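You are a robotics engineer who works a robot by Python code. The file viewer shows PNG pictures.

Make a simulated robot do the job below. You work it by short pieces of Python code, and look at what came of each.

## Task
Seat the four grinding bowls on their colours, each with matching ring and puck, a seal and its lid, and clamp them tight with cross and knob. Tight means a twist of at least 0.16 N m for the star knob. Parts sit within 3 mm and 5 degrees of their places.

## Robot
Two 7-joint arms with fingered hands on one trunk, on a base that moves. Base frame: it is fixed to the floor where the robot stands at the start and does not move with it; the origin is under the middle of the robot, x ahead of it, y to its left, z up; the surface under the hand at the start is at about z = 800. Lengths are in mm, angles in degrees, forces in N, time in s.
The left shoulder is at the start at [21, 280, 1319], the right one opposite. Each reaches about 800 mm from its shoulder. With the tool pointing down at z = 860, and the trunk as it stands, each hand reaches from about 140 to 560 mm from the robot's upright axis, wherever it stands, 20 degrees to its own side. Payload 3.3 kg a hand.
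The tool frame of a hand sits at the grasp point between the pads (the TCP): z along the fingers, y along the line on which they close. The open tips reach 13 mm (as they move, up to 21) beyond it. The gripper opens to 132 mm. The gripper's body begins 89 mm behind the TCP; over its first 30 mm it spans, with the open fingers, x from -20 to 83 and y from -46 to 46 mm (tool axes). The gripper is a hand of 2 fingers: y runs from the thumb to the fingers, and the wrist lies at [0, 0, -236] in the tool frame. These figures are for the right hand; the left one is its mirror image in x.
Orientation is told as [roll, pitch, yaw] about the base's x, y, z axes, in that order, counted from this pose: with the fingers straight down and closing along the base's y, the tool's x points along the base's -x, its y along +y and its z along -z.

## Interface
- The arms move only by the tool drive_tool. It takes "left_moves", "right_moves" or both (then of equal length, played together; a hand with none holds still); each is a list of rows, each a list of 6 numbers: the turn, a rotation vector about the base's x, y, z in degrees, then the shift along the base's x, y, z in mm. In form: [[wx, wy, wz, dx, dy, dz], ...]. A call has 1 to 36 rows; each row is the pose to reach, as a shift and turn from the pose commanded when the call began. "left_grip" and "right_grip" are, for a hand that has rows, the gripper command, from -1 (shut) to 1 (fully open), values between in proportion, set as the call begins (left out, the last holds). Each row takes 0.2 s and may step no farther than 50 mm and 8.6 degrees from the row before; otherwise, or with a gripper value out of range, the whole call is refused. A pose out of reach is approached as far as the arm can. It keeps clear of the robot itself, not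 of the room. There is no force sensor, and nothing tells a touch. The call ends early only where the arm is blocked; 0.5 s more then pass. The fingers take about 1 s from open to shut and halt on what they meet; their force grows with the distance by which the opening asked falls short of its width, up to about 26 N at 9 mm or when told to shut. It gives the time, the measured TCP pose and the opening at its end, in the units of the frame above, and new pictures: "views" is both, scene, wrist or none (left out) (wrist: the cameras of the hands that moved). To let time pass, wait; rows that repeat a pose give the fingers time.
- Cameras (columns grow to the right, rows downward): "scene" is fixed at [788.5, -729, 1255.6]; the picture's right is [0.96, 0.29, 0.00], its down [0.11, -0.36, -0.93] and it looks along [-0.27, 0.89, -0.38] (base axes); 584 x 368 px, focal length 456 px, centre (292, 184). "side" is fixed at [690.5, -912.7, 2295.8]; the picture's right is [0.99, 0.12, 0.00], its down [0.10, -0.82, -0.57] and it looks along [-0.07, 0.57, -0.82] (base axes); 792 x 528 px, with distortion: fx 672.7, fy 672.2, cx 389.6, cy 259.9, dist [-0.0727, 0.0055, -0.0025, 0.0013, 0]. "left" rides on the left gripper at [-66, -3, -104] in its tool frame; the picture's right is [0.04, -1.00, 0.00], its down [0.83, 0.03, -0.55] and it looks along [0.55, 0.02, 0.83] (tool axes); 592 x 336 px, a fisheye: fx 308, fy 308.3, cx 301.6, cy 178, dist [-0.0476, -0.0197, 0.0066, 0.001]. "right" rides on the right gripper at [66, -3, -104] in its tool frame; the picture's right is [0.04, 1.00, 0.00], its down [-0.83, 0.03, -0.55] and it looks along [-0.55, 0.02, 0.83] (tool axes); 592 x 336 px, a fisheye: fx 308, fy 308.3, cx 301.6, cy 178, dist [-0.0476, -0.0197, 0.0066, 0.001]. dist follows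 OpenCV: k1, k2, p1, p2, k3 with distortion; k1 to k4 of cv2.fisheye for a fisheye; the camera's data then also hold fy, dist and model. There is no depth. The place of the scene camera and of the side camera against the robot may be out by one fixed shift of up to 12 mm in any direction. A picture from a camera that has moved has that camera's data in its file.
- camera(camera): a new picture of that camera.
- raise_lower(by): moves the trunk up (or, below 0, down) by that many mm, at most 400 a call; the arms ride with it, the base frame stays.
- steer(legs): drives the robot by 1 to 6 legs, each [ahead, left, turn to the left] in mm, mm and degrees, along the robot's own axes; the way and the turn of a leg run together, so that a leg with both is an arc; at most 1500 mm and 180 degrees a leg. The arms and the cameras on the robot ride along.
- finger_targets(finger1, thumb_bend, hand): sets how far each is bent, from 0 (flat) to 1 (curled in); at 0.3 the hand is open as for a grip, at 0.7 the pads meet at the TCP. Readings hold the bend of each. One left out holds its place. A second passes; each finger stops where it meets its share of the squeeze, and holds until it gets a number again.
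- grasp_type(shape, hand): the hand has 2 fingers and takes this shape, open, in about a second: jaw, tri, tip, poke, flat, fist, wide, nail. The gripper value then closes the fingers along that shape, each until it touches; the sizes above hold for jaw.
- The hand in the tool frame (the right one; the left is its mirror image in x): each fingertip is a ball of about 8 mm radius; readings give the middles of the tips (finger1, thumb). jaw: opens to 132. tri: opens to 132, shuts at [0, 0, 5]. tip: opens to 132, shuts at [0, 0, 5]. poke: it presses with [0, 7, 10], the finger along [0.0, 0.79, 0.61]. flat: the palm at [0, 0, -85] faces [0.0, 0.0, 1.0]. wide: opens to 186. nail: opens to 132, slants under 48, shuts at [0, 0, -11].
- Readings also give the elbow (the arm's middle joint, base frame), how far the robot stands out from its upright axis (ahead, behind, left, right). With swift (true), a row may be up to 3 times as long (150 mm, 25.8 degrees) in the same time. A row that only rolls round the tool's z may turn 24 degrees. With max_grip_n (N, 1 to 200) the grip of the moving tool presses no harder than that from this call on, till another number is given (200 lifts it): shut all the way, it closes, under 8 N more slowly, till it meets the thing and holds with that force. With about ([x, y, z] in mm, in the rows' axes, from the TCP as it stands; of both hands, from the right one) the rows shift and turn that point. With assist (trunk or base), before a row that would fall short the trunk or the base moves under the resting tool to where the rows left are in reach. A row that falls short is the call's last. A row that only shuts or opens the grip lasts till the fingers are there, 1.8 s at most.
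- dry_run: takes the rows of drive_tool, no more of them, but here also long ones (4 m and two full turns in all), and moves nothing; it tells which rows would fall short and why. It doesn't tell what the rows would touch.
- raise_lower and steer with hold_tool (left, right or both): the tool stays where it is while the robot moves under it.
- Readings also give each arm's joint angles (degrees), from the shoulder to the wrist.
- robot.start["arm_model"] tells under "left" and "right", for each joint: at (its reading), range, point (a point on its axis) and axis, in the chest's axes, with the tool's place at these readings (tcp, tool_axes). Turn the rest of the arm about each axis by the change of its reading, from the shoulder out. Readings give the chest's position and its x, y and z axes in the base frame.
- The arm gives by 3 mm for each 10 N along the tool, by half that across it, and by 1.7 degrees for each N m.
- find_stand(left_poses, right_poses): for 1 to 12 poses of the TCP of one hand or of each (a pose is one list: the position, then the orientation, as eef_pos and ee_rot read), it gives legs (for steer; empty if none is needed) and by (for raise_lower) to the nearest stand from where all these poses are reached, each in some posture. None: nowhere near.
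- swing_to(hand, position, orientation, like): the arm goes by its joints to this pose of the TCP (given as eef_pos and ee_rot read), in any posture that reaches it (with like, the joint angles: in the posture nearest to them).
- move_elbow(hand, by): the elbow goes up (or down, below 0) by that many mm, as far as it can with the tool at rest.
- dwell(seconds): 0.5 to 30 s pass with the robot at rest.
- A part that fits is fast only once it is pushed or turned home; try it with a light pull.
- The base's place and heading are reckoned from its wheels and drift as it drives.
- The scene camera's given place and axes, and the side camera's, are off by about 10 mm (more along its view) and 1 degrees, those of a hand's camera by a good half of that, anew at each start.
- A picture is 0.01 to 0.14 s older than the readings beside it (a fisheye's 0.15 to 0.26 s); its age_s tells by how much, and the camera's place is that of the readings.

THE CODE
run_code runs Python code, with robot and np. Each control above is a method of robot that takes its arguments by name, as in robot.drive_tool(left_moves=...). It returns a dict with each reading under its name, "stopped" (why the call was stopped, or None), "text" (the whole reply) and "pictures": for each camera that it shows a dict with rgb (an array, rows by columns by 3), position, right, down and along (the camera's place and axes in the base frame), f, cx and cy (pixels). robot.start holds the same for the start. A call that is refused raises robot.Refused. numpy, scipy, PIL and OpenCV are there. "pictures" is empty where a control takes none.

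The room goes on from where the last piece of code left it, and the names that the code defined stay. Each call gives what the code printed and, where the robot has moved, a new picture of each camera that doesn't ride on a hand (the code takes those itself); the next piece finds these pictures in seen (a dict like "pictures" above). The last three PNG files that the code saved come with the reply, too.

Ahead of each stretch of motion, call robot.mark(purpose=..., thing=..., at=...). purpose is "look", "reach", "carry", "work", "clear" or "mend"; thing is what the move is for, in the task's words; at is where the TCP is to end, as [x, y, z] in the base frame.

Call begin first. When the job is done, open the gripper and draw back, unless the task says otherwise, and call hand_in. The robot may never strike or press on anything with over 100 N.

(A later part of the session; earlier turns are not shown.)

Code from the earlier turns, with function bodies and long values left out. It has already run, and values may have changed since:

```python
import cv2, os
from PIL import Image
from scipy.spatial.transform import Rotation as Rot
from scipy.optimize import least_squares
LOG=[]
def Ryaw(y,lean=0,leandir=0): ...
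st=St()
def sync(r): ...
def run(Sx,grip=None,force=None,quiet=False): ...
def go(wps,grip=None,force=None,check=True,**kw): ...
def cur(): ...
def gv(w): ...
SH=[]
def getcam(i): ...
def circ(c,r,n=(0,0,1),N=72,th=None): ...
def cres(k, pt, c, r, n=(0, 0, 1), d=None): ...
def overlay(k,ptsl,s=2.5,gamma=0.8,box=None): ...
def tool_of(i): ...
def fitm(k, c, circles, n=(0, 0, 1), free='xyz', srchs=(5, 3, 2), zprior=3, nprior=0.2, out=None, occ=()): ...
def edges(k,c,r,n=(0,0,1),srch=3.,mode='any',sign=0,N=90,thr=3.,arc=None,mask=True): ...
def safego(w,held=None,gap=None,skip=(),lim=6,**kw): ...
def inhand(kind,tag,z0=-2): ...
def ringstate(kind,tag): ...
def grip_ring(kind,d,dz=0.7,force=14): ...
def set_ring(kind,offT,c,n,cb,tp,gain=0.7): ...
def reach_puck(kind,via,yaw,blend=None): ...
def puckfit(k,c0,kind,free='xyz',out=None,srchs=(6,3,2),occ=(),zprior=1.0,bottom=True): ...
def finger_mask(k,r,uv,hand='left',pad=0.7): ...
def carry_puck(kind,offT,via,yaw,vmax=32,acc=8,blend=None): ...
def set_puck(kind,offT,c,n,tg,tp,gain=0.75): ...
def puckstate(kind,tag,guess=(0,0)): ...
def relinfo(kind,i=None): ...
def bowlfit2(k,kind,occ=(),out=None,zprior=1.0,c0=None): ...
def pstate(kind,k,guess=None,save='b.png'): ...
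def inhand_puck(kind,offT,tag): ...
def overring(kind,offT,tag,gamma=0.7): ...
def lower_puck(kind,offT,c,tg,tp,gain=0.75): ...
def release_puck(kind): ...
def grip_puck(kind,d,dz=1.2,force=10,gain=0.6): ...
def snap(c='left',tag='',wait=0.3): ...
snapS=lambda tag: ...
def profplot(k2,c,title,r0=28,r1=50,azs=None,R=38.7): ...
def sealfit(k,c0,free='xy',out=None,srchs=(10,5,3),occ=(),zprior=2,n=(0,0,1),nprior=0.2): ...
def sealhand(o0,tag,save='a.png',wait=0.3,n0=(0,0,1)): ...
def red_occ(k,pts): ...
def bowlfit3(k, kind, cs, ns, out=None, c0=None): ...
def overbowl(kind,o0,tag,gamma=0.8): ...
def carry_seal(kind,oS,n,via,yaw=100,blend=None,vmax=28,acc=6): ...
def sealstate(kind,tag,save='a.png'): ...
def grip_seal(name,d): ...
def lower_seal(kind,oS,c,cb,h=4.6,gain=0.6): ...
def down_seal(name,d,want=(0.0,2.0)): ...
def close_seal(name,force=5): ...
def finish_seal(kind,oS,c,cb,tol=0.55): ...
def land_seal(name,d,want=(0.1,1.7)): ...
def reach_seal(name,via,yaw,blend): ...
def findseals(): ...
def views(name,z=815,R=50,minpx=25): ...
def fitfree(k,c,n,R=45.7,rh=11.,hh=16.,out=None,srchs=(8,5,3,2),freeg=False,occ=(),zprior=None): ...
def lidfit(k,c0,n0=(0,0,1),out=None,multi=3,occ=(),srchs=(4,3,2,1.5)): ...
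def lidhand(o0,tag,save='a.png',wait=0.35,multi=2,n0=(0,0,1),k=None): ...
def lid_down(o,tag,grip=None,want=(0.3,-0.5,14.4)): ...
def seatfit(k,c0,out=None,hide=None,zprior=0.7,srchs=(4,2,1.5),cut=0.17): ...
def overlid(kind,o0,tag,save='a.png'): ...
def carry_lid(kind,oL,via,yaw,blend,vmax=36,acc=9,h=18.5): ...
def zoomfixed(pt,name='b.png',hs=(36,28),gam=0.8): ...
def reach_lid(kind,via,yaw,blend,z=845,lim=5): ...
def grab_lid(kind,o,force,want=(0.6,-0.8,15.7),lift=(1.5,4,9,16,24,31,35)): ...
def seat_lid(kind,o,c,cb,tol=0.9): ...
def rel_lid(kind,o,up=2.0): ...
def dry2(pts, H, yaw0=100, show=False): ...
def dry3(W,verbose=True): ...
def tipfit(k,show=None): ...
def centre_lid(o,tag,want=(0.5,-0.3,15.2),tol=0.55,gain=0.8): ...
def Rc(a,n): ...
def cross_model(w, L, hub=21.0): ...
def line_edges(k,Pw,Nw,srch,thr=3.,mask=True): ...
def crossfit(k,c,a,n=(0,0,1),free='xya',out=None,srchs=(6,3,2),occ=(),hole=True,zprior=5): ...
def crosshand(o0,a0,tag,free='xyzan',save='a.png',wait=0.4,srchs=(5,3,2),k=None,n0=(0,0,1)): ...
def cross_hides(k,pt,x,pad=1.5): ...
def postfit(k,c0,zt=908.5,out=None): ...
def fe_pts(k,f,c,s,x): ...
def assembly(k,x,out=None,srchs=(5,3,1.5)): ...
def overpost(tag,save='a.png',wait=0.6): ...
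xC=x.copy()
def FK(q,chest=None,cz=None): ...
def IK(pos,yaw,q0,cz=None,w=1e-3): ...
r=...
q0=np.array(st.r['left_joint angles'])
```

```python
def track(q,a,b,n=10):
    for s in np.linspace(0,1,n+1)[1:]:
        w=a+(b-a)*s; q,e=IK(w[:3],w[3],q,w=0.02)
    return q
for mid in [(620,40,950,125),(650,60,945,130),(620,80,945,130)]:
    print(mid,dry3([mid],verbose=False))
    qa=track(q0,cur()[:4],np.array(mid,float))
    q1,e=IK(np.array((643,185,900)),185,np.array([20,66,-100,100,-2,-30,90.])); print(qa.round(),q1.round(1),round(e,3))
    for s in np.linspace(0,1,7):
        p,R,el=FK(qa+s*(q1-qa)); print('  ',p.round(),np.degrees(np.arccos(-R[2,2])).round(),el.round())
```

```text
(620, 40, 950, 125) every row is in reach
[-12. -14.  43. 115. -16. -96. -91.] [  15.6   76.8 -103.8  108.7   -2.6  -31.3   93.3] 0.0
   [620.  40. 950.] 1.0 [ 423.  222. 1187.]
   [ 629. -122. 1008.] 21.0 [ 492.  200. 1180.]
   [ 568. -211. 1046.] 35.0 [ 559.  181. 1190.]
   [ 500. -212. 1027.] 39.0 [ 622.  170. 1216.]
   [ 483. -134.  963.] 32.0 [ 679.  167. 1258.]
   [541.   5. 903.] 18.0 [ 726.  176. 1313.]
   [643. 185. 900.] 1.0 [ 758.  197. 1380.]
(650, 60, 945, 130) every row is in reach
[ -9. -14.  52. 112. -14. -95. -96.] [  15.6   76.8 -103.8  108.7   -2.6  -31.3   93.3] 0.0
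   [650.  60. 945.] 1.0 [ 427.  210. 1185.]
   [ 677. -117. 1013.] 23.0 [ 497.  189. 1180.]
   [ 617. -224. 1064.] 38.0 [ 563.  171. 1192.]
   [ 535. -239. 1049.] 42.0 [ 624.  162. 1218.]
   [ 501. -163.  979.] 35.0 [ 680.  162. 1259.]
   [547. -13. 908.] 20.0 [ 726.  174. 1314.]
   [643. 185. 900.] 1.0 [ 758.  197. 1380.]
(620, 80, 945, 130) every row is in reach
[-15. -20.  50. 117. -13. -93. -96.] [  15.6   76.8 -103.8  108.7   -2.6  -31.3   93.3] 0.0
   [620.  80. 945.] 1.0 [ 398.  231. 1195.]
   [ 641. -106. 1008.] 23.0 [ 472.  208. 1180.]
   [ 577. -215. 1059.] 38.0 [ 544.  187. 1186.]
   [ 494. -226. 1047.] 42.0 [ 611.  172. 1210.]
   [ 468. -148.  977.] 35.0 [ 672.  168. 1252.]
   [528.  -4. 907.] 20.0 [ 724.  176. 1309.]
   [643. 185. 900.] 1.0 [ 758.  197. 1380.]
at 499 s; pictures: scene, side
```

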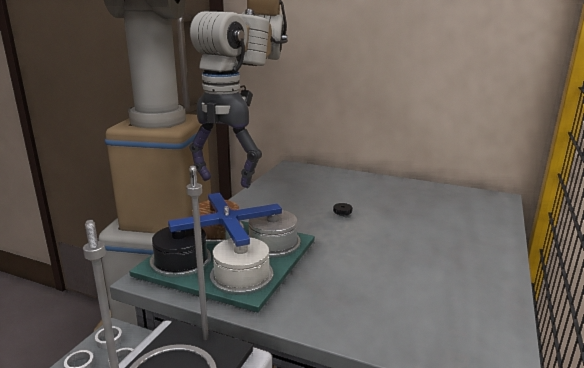

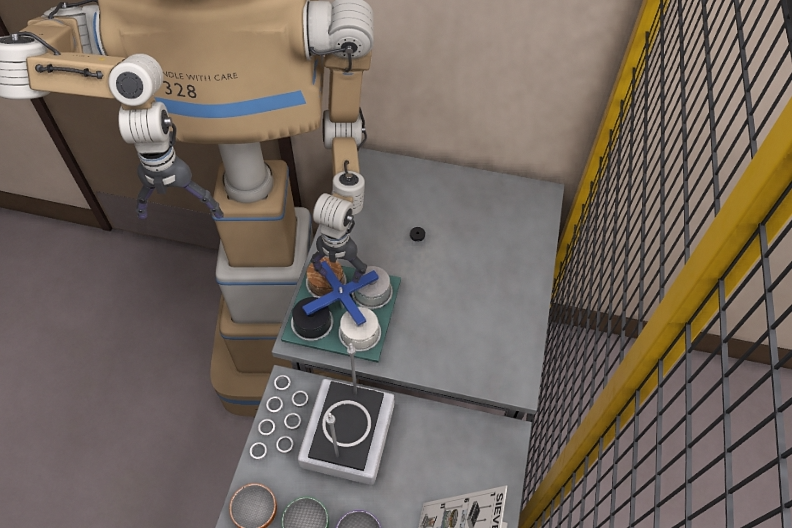

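```python
def selfmotion(pos,yaw,q):
    Rt=Ryaw(yaw); q=q.copy()
    for q3 in np.arange(q[2],-115,-12):
        def f(x):
            qq=np.r_[x[:2],q3,x[2:]]; p,R,_=FK(qq); return np.r_[p-pos,200*Rot.from_matrix(R@Rt.T).as_rotvec()]
        o=least_squares(f,np.r_[q[:2],q[3:]]); q=np.r_[o.x[:2],q3,o.x[2:]]; print('  ',q.round(),FK(q)[2].round(),round(np.linalg.norm(o.fun),1))
selfmotion(cur()[:3],81.8,q0)
for mid in [(560,20,945,110),(600,60,940,125)]:
    qa=track(q0,cur()[:4],np.array(mid,float)); print(mid); selfmotion(np.array(mid[:3]),mid[3],qa)
```

```text
[  -8.   -6.    4.  108.  -30. -101.  -80.] [ 449.  193. 1181.] 0.0
   [  -8.    0.   -8.  109.   -3. -101.  -94.] [ 478.  200. 1180.] 0.0
   [  -6.    7.  -20.  108.   24. -101. -107.] [ 505.  194. 1180.] 0.0
   [  -1.   12.  -32.  106.   49. -103. -120.] [ 530.  175. 1184.] 0.0
   [   5.   17.  -44.  103.   72. -107. -131.] [ 551.  148. 1190.] 0.0
   [  12.   20.  -56.  100.   89. -112. -139.] [ 568.  119. 1201.] 0.0
   [  20.   23.  -68.   97.  103. -118. -142.] [ 581.   92. 1214.] 0.0
   [  27.   25.  -80.   94.  113. -124. -143.] [ 590.   66. 1229.] 0.0
   [  34.   25.  -92.   92.  121. -131. -142.] [ 595.   43. 1244.] 0.0
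   [  41.   24. -104.   90.  129. -137. -139.] [ 595.   20. 1260.] 0.0
(560, 20, 945, 110)
   [-19. -12.  28. 116. -22. -94. -84.] [ 425.  249. 1192.] 0.0
   [-22.  -6.  16. 116.   5. -94. -98.] [ 448.  266. 1192.] 0.0
   [ -22.    1.    4.  115.   33.  -94. -113.] [ 479.  268. 1191.] 0.0
   [ -19.    9.   -8.  113.   62.  -97. -127.] [ 515.  257. 1190.] 0.0
   [ -14.   17.  -20.  110.   85. -101. -137.] [ 553.  237. 1193.] 0.0
   [  -9.   25.  -32.  108.  102. -106. -142.] [ 586.  215. 1201.] 0.0
   [  -3.   31.  -44.  105.  114. -111. -143.] [ 613.  193. 1211.] 0.0
   [   4.   35.  -56.  104.  123. -116. -141.] [ 633.  171. 1223.] 0.0
   [  10.   39.  -68.  102.  130. -121. -139.] [ 647.  150. 1234.] 0.0
   [  17.   41.  -80.  101.  136. -125. -135.] [ 656.  129. 1245.] 0.0
   [  24.   41.  -92.  100.  141. -128. -132.] [ 661.  108. 1255.] 0.0
   [  31.   41. -104.   99.  146. -132. -128.] [ 662.   86. 1265.] 0.0
(600, 60, 940, 125)
   [-17. -17.  42. 116. -17. -92. -89.] [ 405.  243. 1195.] 0.0
   [ -21.  -13.   30.  117.   10.  -92. -104.] [ 422.  261. 1195.] 0.0
   [ -23.   -6.   18.  115.   39.  -93. -120.] [ 451.  270. 1193.] 0.0
   [ -21.    3.    6.  113.   69.  -96. -135.] [ 491.  267. 1191.] 0.0
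   [ -19.   13.   -6.  109.   94. -101. -146.] [ 537.  257. 1194.] 0.0
   [ -16.   23.  -18.  107.  110. -107. -148.] [ 579.  245. 1203.] 0.0
   [ -12.   31.  -30.  105.  121. -113. -147.] [ 613.  230. 1215.] 0.0
   [  -7.   37.  -42.  103.  129. -118. -144.] [ 638.  212. 1227.] 0.0
   [  -1.   41.  -54.  102.  136. -122. -140.] [ 656.  194. 1238.] 0.0
   [   5.   45.  -66.  101.  141. -126. -137.] [ 669.  175. 1248.] 0.0
   [  12.   47.  -78.  100.  146. -129. -133.] [ 677.  156. 1257.] 0.0
   [  19.   47.  -90.   99.  151. -132. -129.] [ 682.  137. 1265.] 0.0
   [  26.   47. -102.   99.  155. -134. -125.] [ 683.  118. 1273.] 0.0
   [  33.   46. -114.   98.  160. -137. -120.] [ 682.   97. 1279.] 0.0
at 499 s; pictures: none, as the robot has not moved
```

```python
q1,e=IK(np.array((643,185,962.)),185,np.array([20,78,-102,120,-5,-33,93.])); print(q1.round(1),e)
robot.mark(purpose='reach',thing='star knob',at=[643,185,817])
r=robot.swing_to(hand='left',position=[643,185,962],orientation=[0,0,-175],like=q1.round(1).tolist()); LOG.append(r); st.yaw=185; sync(r)
print(r['stopped'],r['time'],st.p,st.yaw,st.tilt,r['chest position'],r['left_joint angles'],r['left_elbow'],r['left_finger_gap'])
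if not r['stopped']:
    print(dry3([(643,185,845,200),(643,185,816,200),(640,178,850,200),(560,60,935,200),(468.5,-68.7,935,200),(468.5,-68.7,905,200)]))
    k=snap(tag='overKnobHigh'); Image.fromarray(overlay(k,[(k.proj(circ([643.15,185.04,818.5],20.8)),(255,0,255))],s=2.6)).save('a.png')
```

```text
[  18.7   88.2 -103.4  122.8   -6.5  -34.3   92.9] 2.6296527457798357e-06
None 502.4 [643.6 185.1 961.3] 184.9 [0. 0.] [203.9, 173.9, 1470.9] [10.0, 88.4, -95.5, 123.4, -5.4, -34.9, 91.9] [772.4, 214.2, 1435.9] 62.2
every row is in reach
at 502 s; pictures: scene, side, a.png
```

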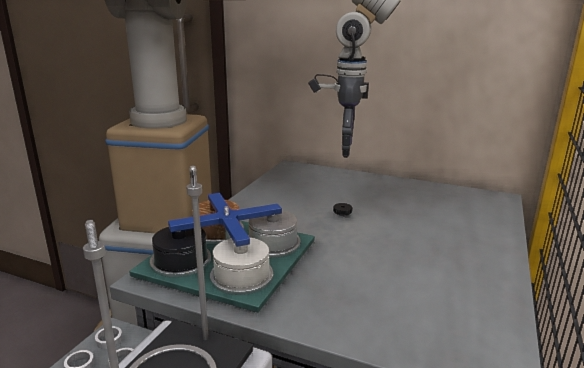

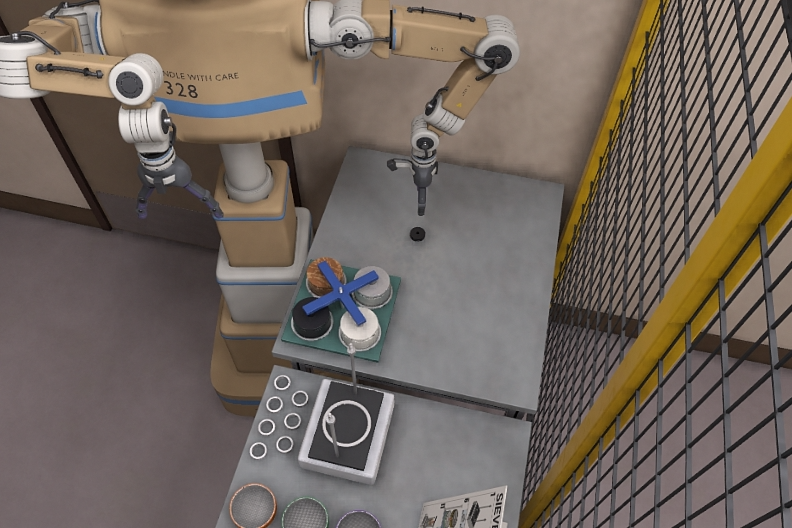

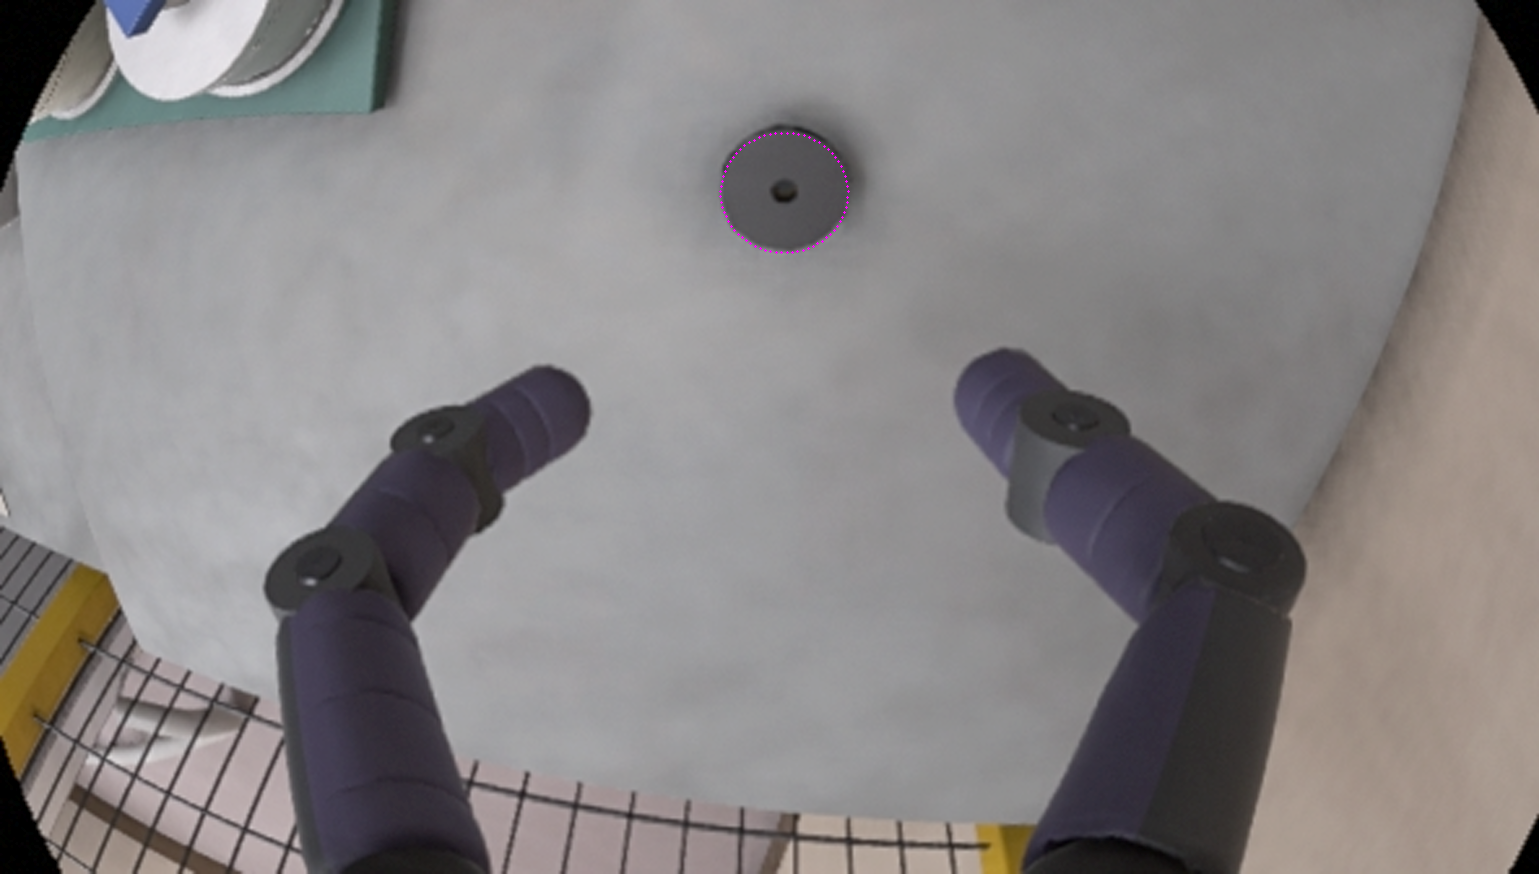

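```python
st.tilt=np.zeros(2)
go([(643.2,185,836,195)])
k=snap(tag='overKnob',wait=0.5); out=[]
c,n,e=fitm(k,np.array([643.15,185.04,818.5]),[(20.8,0,{}),(4,0,{'N':40})],free='xyz',srchs=(6,3,2),out=out); print(c,n,e)
tp,tR=tool_of(k.id); print(tR.T@(c-tp))
u=k.proj(c[None])[0]; box=(u[0]-70,u[1]-70,u[0]+70,u[1]+60)
Image.fromarray(np.hstack([overlay(k,[],s=6,gamma=0.5,box=box),overlay(k,out,s=6,gamma=0.5,box=box)])).save('a.png')
# top-down rectified
g=np.arange(-30,30,0.08); X,Y=np.meshgrid(c[0]+g,c[1]-g); uv=k.proj(np.c_[X.ravel(),Y.ravel(),np.full(X.size,c[2])]).reshape(*X.shape,2).astype(np.float32)
im=cv2.remap(k.rgb,uv[...,0],uv[...,1],cv2.INTER_CUBIC); Image.fromarray((255*np.clip(im/170.,0,1)**0.6).astype(np.uint8)).save('c.png')
```

```text
t 503.9 pos [644.0, 183.3, 837.4] err [ 0.8 -1.7  1.4] rot [-0.3, -0.3, -164.8] gap 62.2 tips [[0.3, 39.4, 5.4], [0.6, -38.4, 3.4]] q [10, 66, -100, 92, -1, -26, 104] elb [736, 192, 1329] chest [203.8, 173.8, 1471.0]
[641.63295233 185.45945545 814.67031739] [0. 0. 1.] 0.21
[-0.96637306 -1.78549343 21.8627405 ]
at 504 s; pictures: scene, side, a.png, c.png
```

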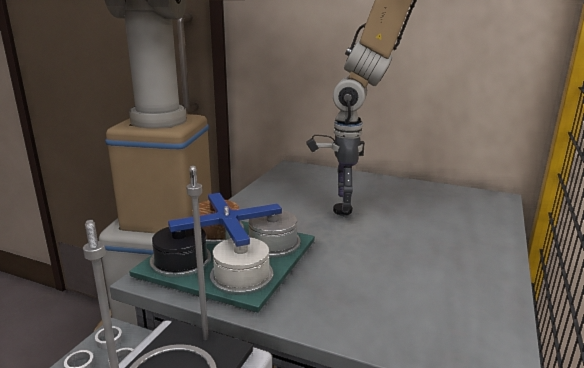

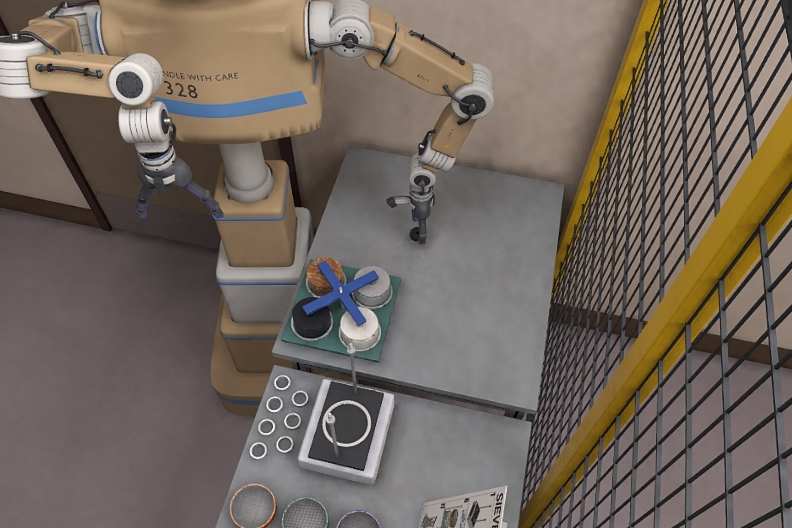

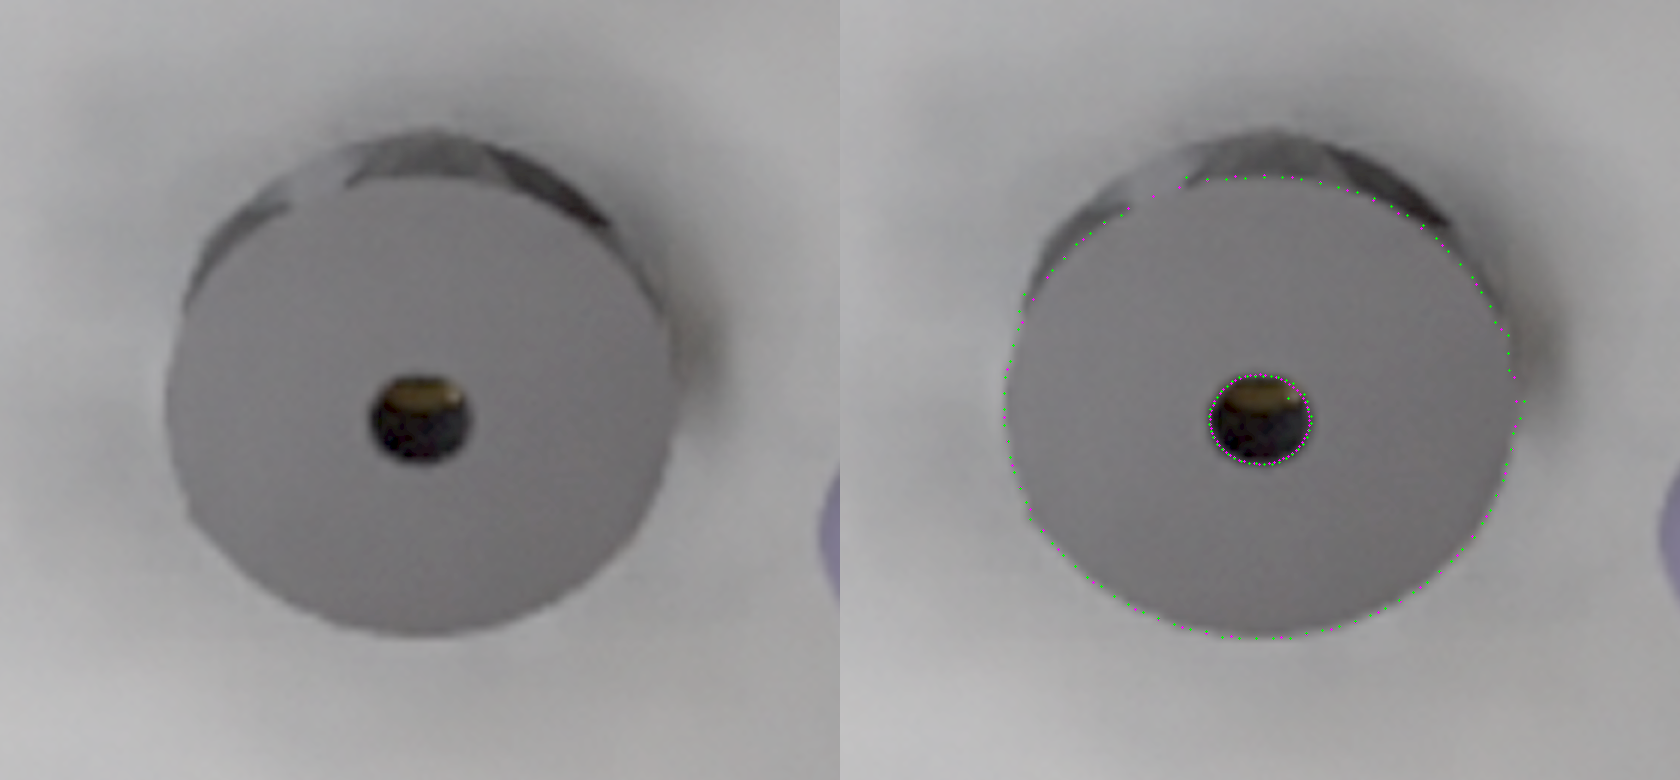

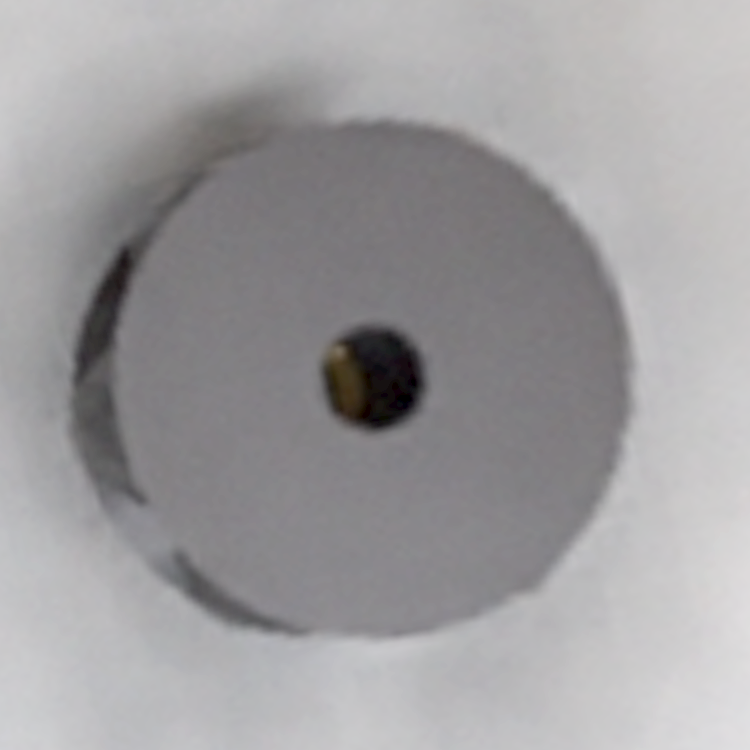

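```python
kK1=getcam(len(SH)-2); kK2=getcam(len(SH)-1); print(SH[kK1.id]['tag'],SH[kK2.id]['tag'])
def knobfit(k,c0,R=20.8,free='xyz',out=None,srchs=(5,2.5,1.5),n=(0,0,1),occ=()):
    return fitm(k,np.array(c0,float),[(R,0,{'N':120}),(4.1*R/20.8,0,{'N':40,'sign':1})],n=n,free=free,srchs=srchs,out=out,zprior=30,occ=occ)
for R in (20,20.3,20.6,20.9):
    print(R,[knobfit(k,[642,185.3,817],R)[0].round(2) for k in (kK1,kK2,getcam(54),getcam(192),getcam(212))])
# wall height: near-side bottom edge
k=kK2
for R in (20.3,):
    c=knobfit(k,[642,185.3,817],R)[0]
    for h in (8,9,10,11,12,13):
        p=edges(k,c-[0,0,h],R,srch=2,arc=('near',0.3),sign=1); print(h,len(p),np.median(cres(k,p,c-[0,0,h],R)).round(2))
    P=edges(k,c,R,srch=2,N=72); d=k.ray(P); q=k.t+d*((c[2]-k.t[2])/d[:,2])[:,None]-c
    print([(int(np.degrees(np.arctan2(a[1],a[0]))%360),round(float(np.hypot(*a[:2])),1)) for a in q])
```

```text
overKnobHigh overKnob
20 [array([636.81, 185.11, 837.72]), array([639.25, 184.97, 819.84]), array([645.49, 187.18, 824.56]), array([646.4 , 187.65, 822.39]), array([645.13, 189.8 , 823.35])]
20.3 [array([637.69, 185.12, 834.17]), array([640.15, 185.16, 817.88]), array([644.34, 186.58, 822.76]), array([644.93, 186.76, 820.82]), array([644.44, 188.13, 821.78])]
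20.6 [array([638.57, 185.13, 830.59]), array([641.04, 185.35, 815.93]), array([643.19, 185.98, 820.97]), array([643.45, 185.86, 819.25]), array([643.76, 186.47, 820.21])]
20.9 [array([639.44, 185.14, 827.02]), array([641.94, 185.54, 813.97]), array([642.03, 185.38, 819.17]), array([641.97, 184.97, 817.67]), array([643.07, 184.8 , 818.64])]
numpy/_core/fromnumeric.py:3860: RuntimeWarning: Mean of empty slice.
  return _methods._mean(a, axis=axis, dtype=dtype,
numpy/_core/_methods.py:144: RuntimeWarning: invalid value encountered in scalar divide
  ret = ret.dtype.type(ret / rcount)
8 0 nan
9 0 nan
10 0 nan
11 0 nan
12 0 nan
13 0 nan
[(359, 20.1), (5, 20.4), (10, 20.4), (14, 20.3), (19, 20.4), (25, 20.1), (29, 20.3), (35, 20.2), (40, 20.2), (45, 20.2), (50, 20.2), (55, 20.2), (60, 20.2), (65, 20.3), (69, 20.5), (74, 20.3), (79, 20.3), (85, 20.3), (90, 20.2), (95, 20.3), (100, 20.2), (104, 20.7), (115, 20.0), (119, 20.3), (125, 20.8), (129, 20.3), (134, 20.3), (140, 20.3), (145, 20.3), (149, 20.3), (155, 20.6), (160, 20.5), (165, 20.4), (170, 20.5), (175, 20.4), (179, 20.2), (184, 20.3), (189, 20.2), (195, 20.2), (200, 20.2), (205, 20.3), (209, 20.8), (225, 20.2), (229, 20.3), (234, 20.3), (240, 20.3), (244, 20.4), (249, 21.2), (254, 20.9), (259, 20.3), (265, 20.3), (270, 20.3), (275, 20.3), (280, 20.3), (285, 20.3), (289, 20.2), (295, 20.3), (300, 20.3), (305, 20.5), (310, 20.7), (315, 20.4), (320, 20.3), (325, 20.3), (329, 20.3), (335, 20.3), (339, 20.3), (344, 20.2), (349, 20.3), (355, 20.3)]
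at 504 s; pictures: none, as the robot has not moved
```

```python
RK=20.55
c=knobfit(kK2,[641,185.3,816],RK)[0]; tp,tR=tool_of(kK2.id); o=tR.T@(c-tp); print(c,o)
d=tR@np.array([o[0]-0.7,o[1]-0.0,0]); tgt=st.p+d; print(tgt)
go([(tgt[0],tgt[1],827,195),(tgt[0],tgt[1],816,195)],blend=5,vend=3)
def knobhand(tag,o0,R=None,free='xyz',wait=0.5,save='a.png',k=None,srchs=(5,2.5,1.5)):
    k=k or snap(tag=tag,wait=wait); tp,tR=tool_of(k.id); out=[]
    c,n,e=knobfit(k,tp+tR@np.array(o0,float),R or RK,free=free,out=out,srchs=srchs); o=tR.T@(c-tp)
    print(tag,'knob',c.round(2),'n',n.round(3),'in tool',o.round(2),e)
    if save:
        u=k.proj(c[None])[0]; box=(u[0]-130,max(u[1]-110,0),u[0]+130,u[1]+80); Image.fromarray(overlay(k,out,s=6,gamma=0.6,box=box)).save(save)
    return k,c,n,o,out
k,c,n,o,out=knobhand('atKnob',[0.7,0,0]); zoomfixed([643,185,812])
for R in (20.2,20.55,20.9):
    a=knobfit(kK2,[641,185.3,816],R)[0]; b=knobfit(k,c,R)[0]; print(R,a.round(2),b.round(2),(b-a).round(2))
```

```text
[640.89454402 185.31604096 816.25265239] [-1.72538366 -1.84673647 20.28484608]
[640.3754544  186.14648827 836.02069523]
t 504.8 pos [640.6, 186.7, 816.1] err [0.2 0.6 0.1] rot [-0.2, -0.3, -164.8] gap 62.2 tips [[0.3, 39.4, 5.4], [0.6, -38.4, 3.4]] q [9, 62, -100, 86, 0, -24, 104] elb [726, 190, 1312] chest [203.7, 173.8, 1471.0]
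atKnob knob [642.17 186.52 817.58] n [0. 0. 1.] in tool [ 0.85  0.33 -2.18] 0.19
20.2 [639.85 185.09 818.53] [641.07 186.33 819.47] [1.22 1.23 0.94]
20.55 [640.89 185.32 816.25] [642.17 186.52 817.57] [1.28 1.21 1.32]
20.9 [641.94 185.54 813.98] [643.27 186.72 815.68] [1.33 1.18 1.7 ]
at 505 s; pictures: scene, side, a.png, b.png
```

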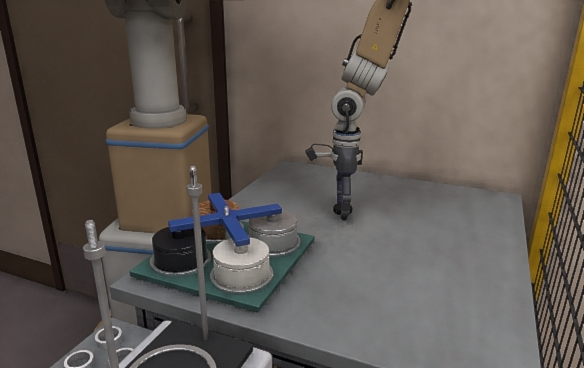

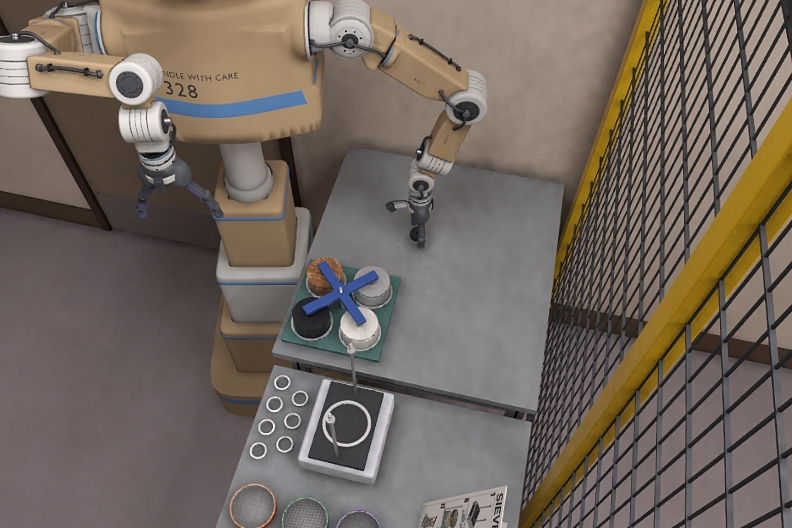

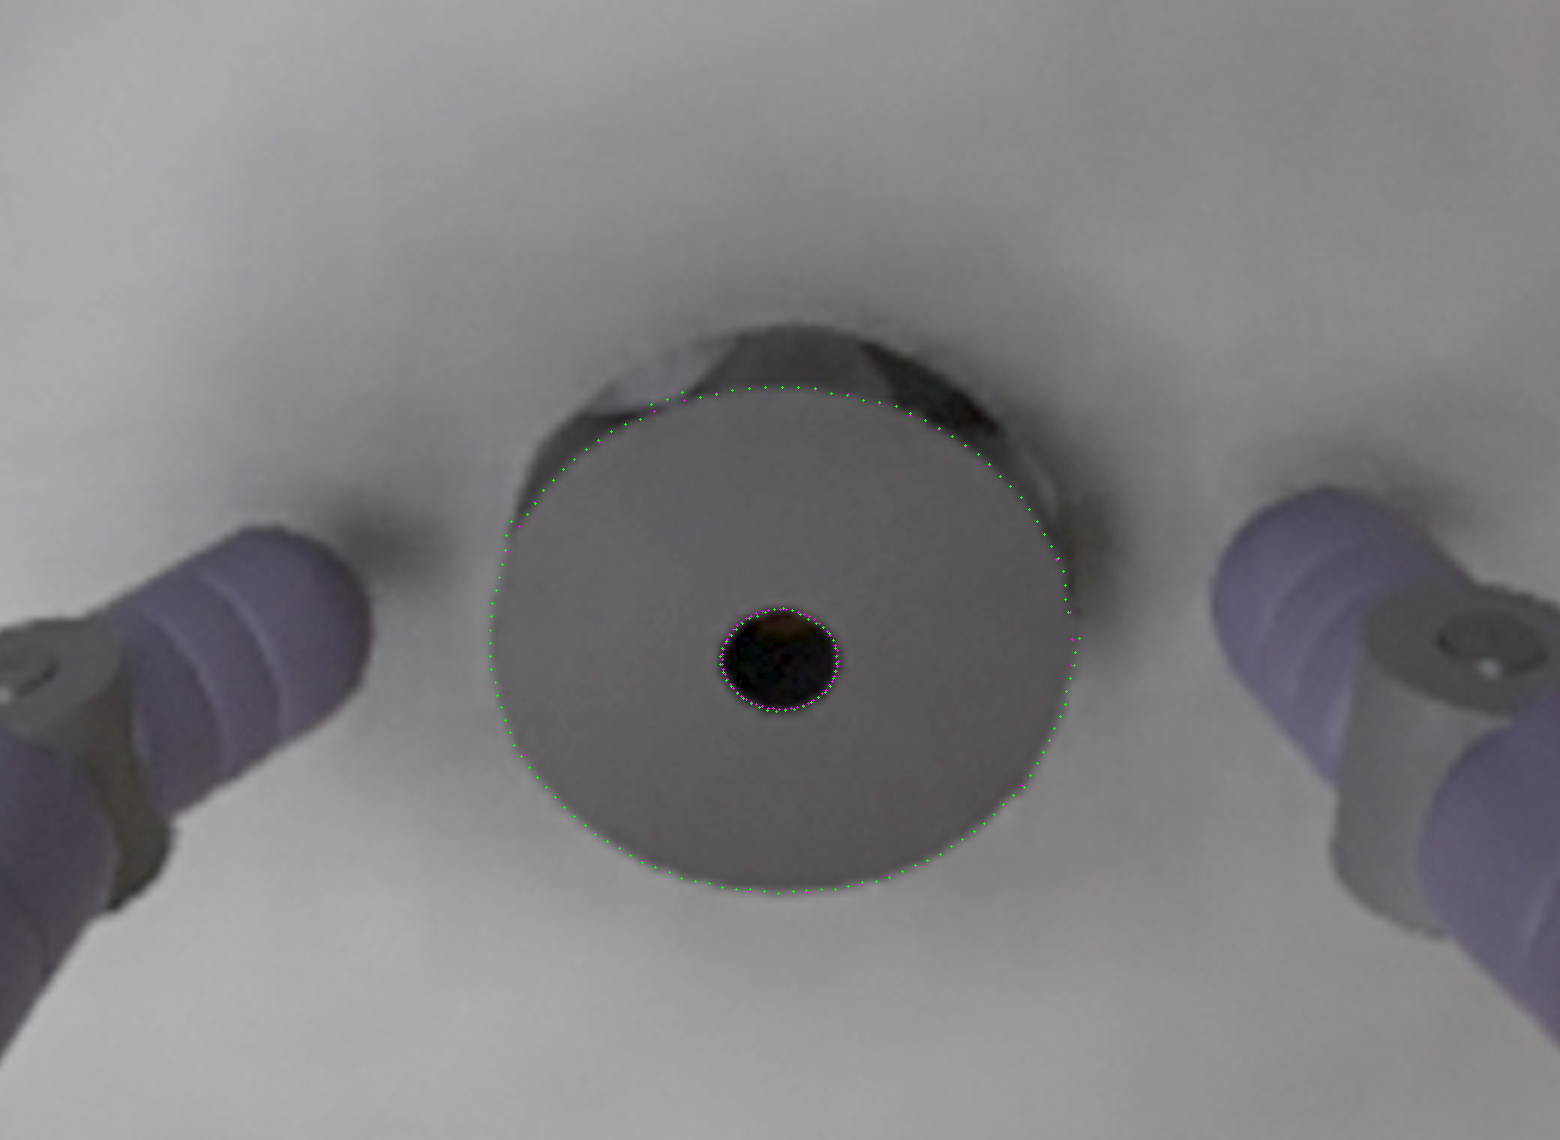

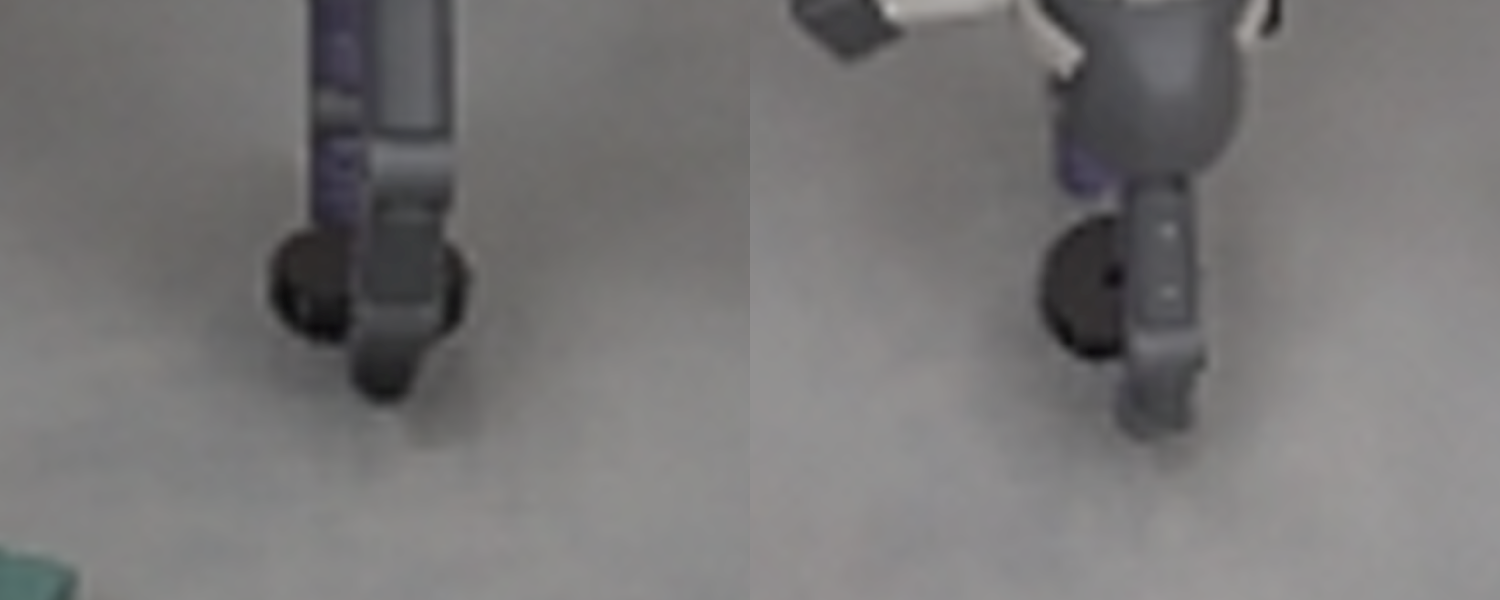

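```python
s=cur()+[0,0,2,0,0,0]
run([s],grip=gv(50),force=14,quiet=True)
run([s],grip=-1,force=14)
k,c,n,o,out=knobhand('gripKnob',[0.7,0,0],free='xyzn')
```

```text
t 506.2 pos [640.9, 185.3, 817.7] err [ 0.5 -0.8 -0.3] rot [-0.2, -0.3, -164.8] gap 40.1 tips [[0.7, 27.1, 4.8], [-0.3, -28.1, 5.4]] q [9, 62, -100, 87, 0, -24, 104] elb [726, 194, 1309] chest [203.5, 173.9, 1471.0]
gripKnob knob [641.59 187.15 821.21] n [0.005 0.005 1.   ] in tool [ 0.35 -0.4  -3.07] 0.15
at 506 s; pictures: scene, side, a.png
```

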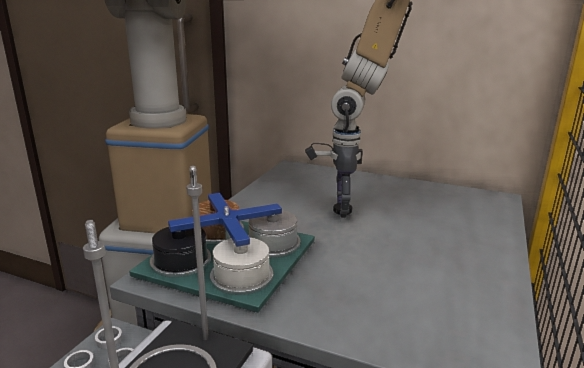

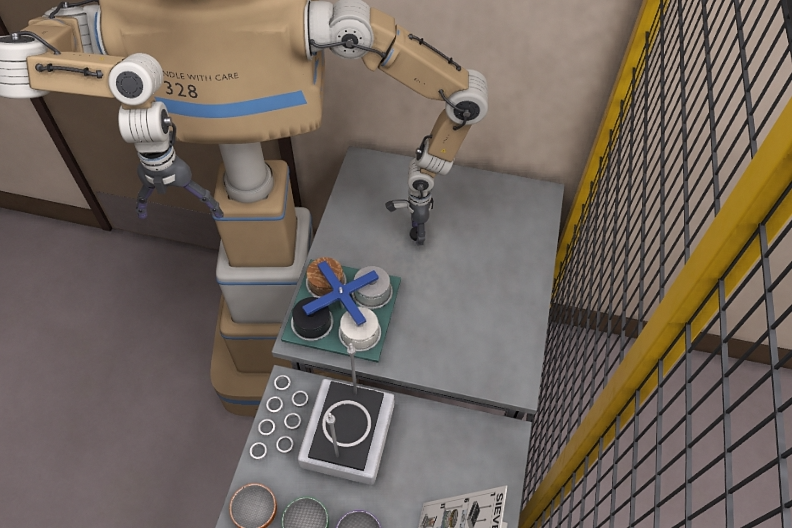

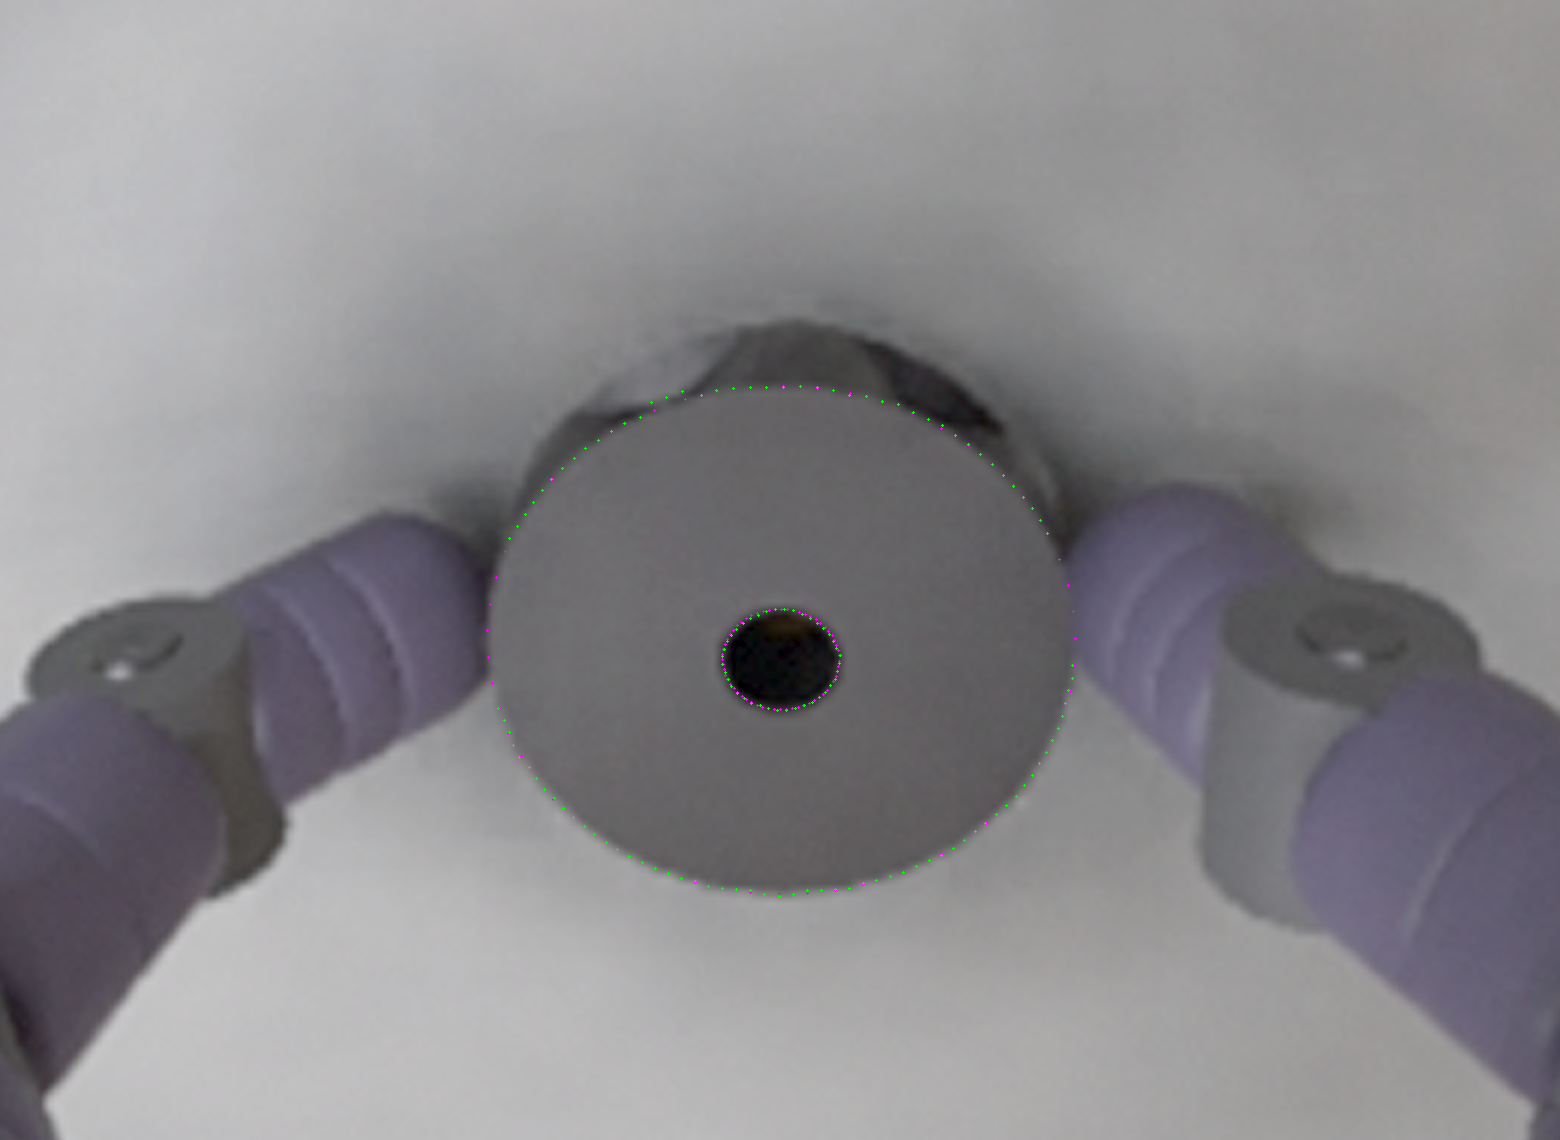

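```python
oK=o.copy()
e_=np.array([np.cos(np.radians(15)),np.sin(np.radians(15))]); hp=np.array([468.5,-68.7])+24*e_
scene0=[robot.camera(camera='scene')['pictures']['scene'] for _ in range(3)]; side0=robot.camera(camera='side')['pictures']['side']
robot.mark(purpose='carry',thing='star knob',at=[468.5,-68.7,915])
w=[(*st.p[:2],850,195),(590,75,932,195),(*hp,934,195)]
safego(w,held=(21,18),gap=41,skip=['knob'],blend=[22,50],vmax=32,acc=9)
k,c,n,o,out=knobhand('knobNearPost',oK,free='xyzn',save=None)
x,N,e=crossfit(k,xC[:3],37.2,free='xyza',out=out,srchs=(8,5,3,2),occ=[(c,23),(c-[0,0,10],23)]) if False else (None,0,0)
Image.fromarray(overlay(k,out,s=2.6)).save('a.png'); zoomfixed([468.5,-68.7,910])
```

```text
t 509.6 pos [492.9, -63.3, 933.5] err [ 1.2 -0.8 -0.5] rot [-0.1, 0.1, -164.8] gap 39.0 tips [[-0.1, 26.2, 4.9], [0.5, -26.4, 3.2]] q [46, 40, -85, 98, -68, -36, 149] elb [663, 30, 1303] chest [203.7, 170.1, 1472.8]
knobNearPost knob [493.22 -63.25 937.08] n [-0.001  0.009  1.   ] in tool [ 1.54 -0.46 -3.49] 0.22
at 510 s; pictures: scene, side, a.png, b.png
```

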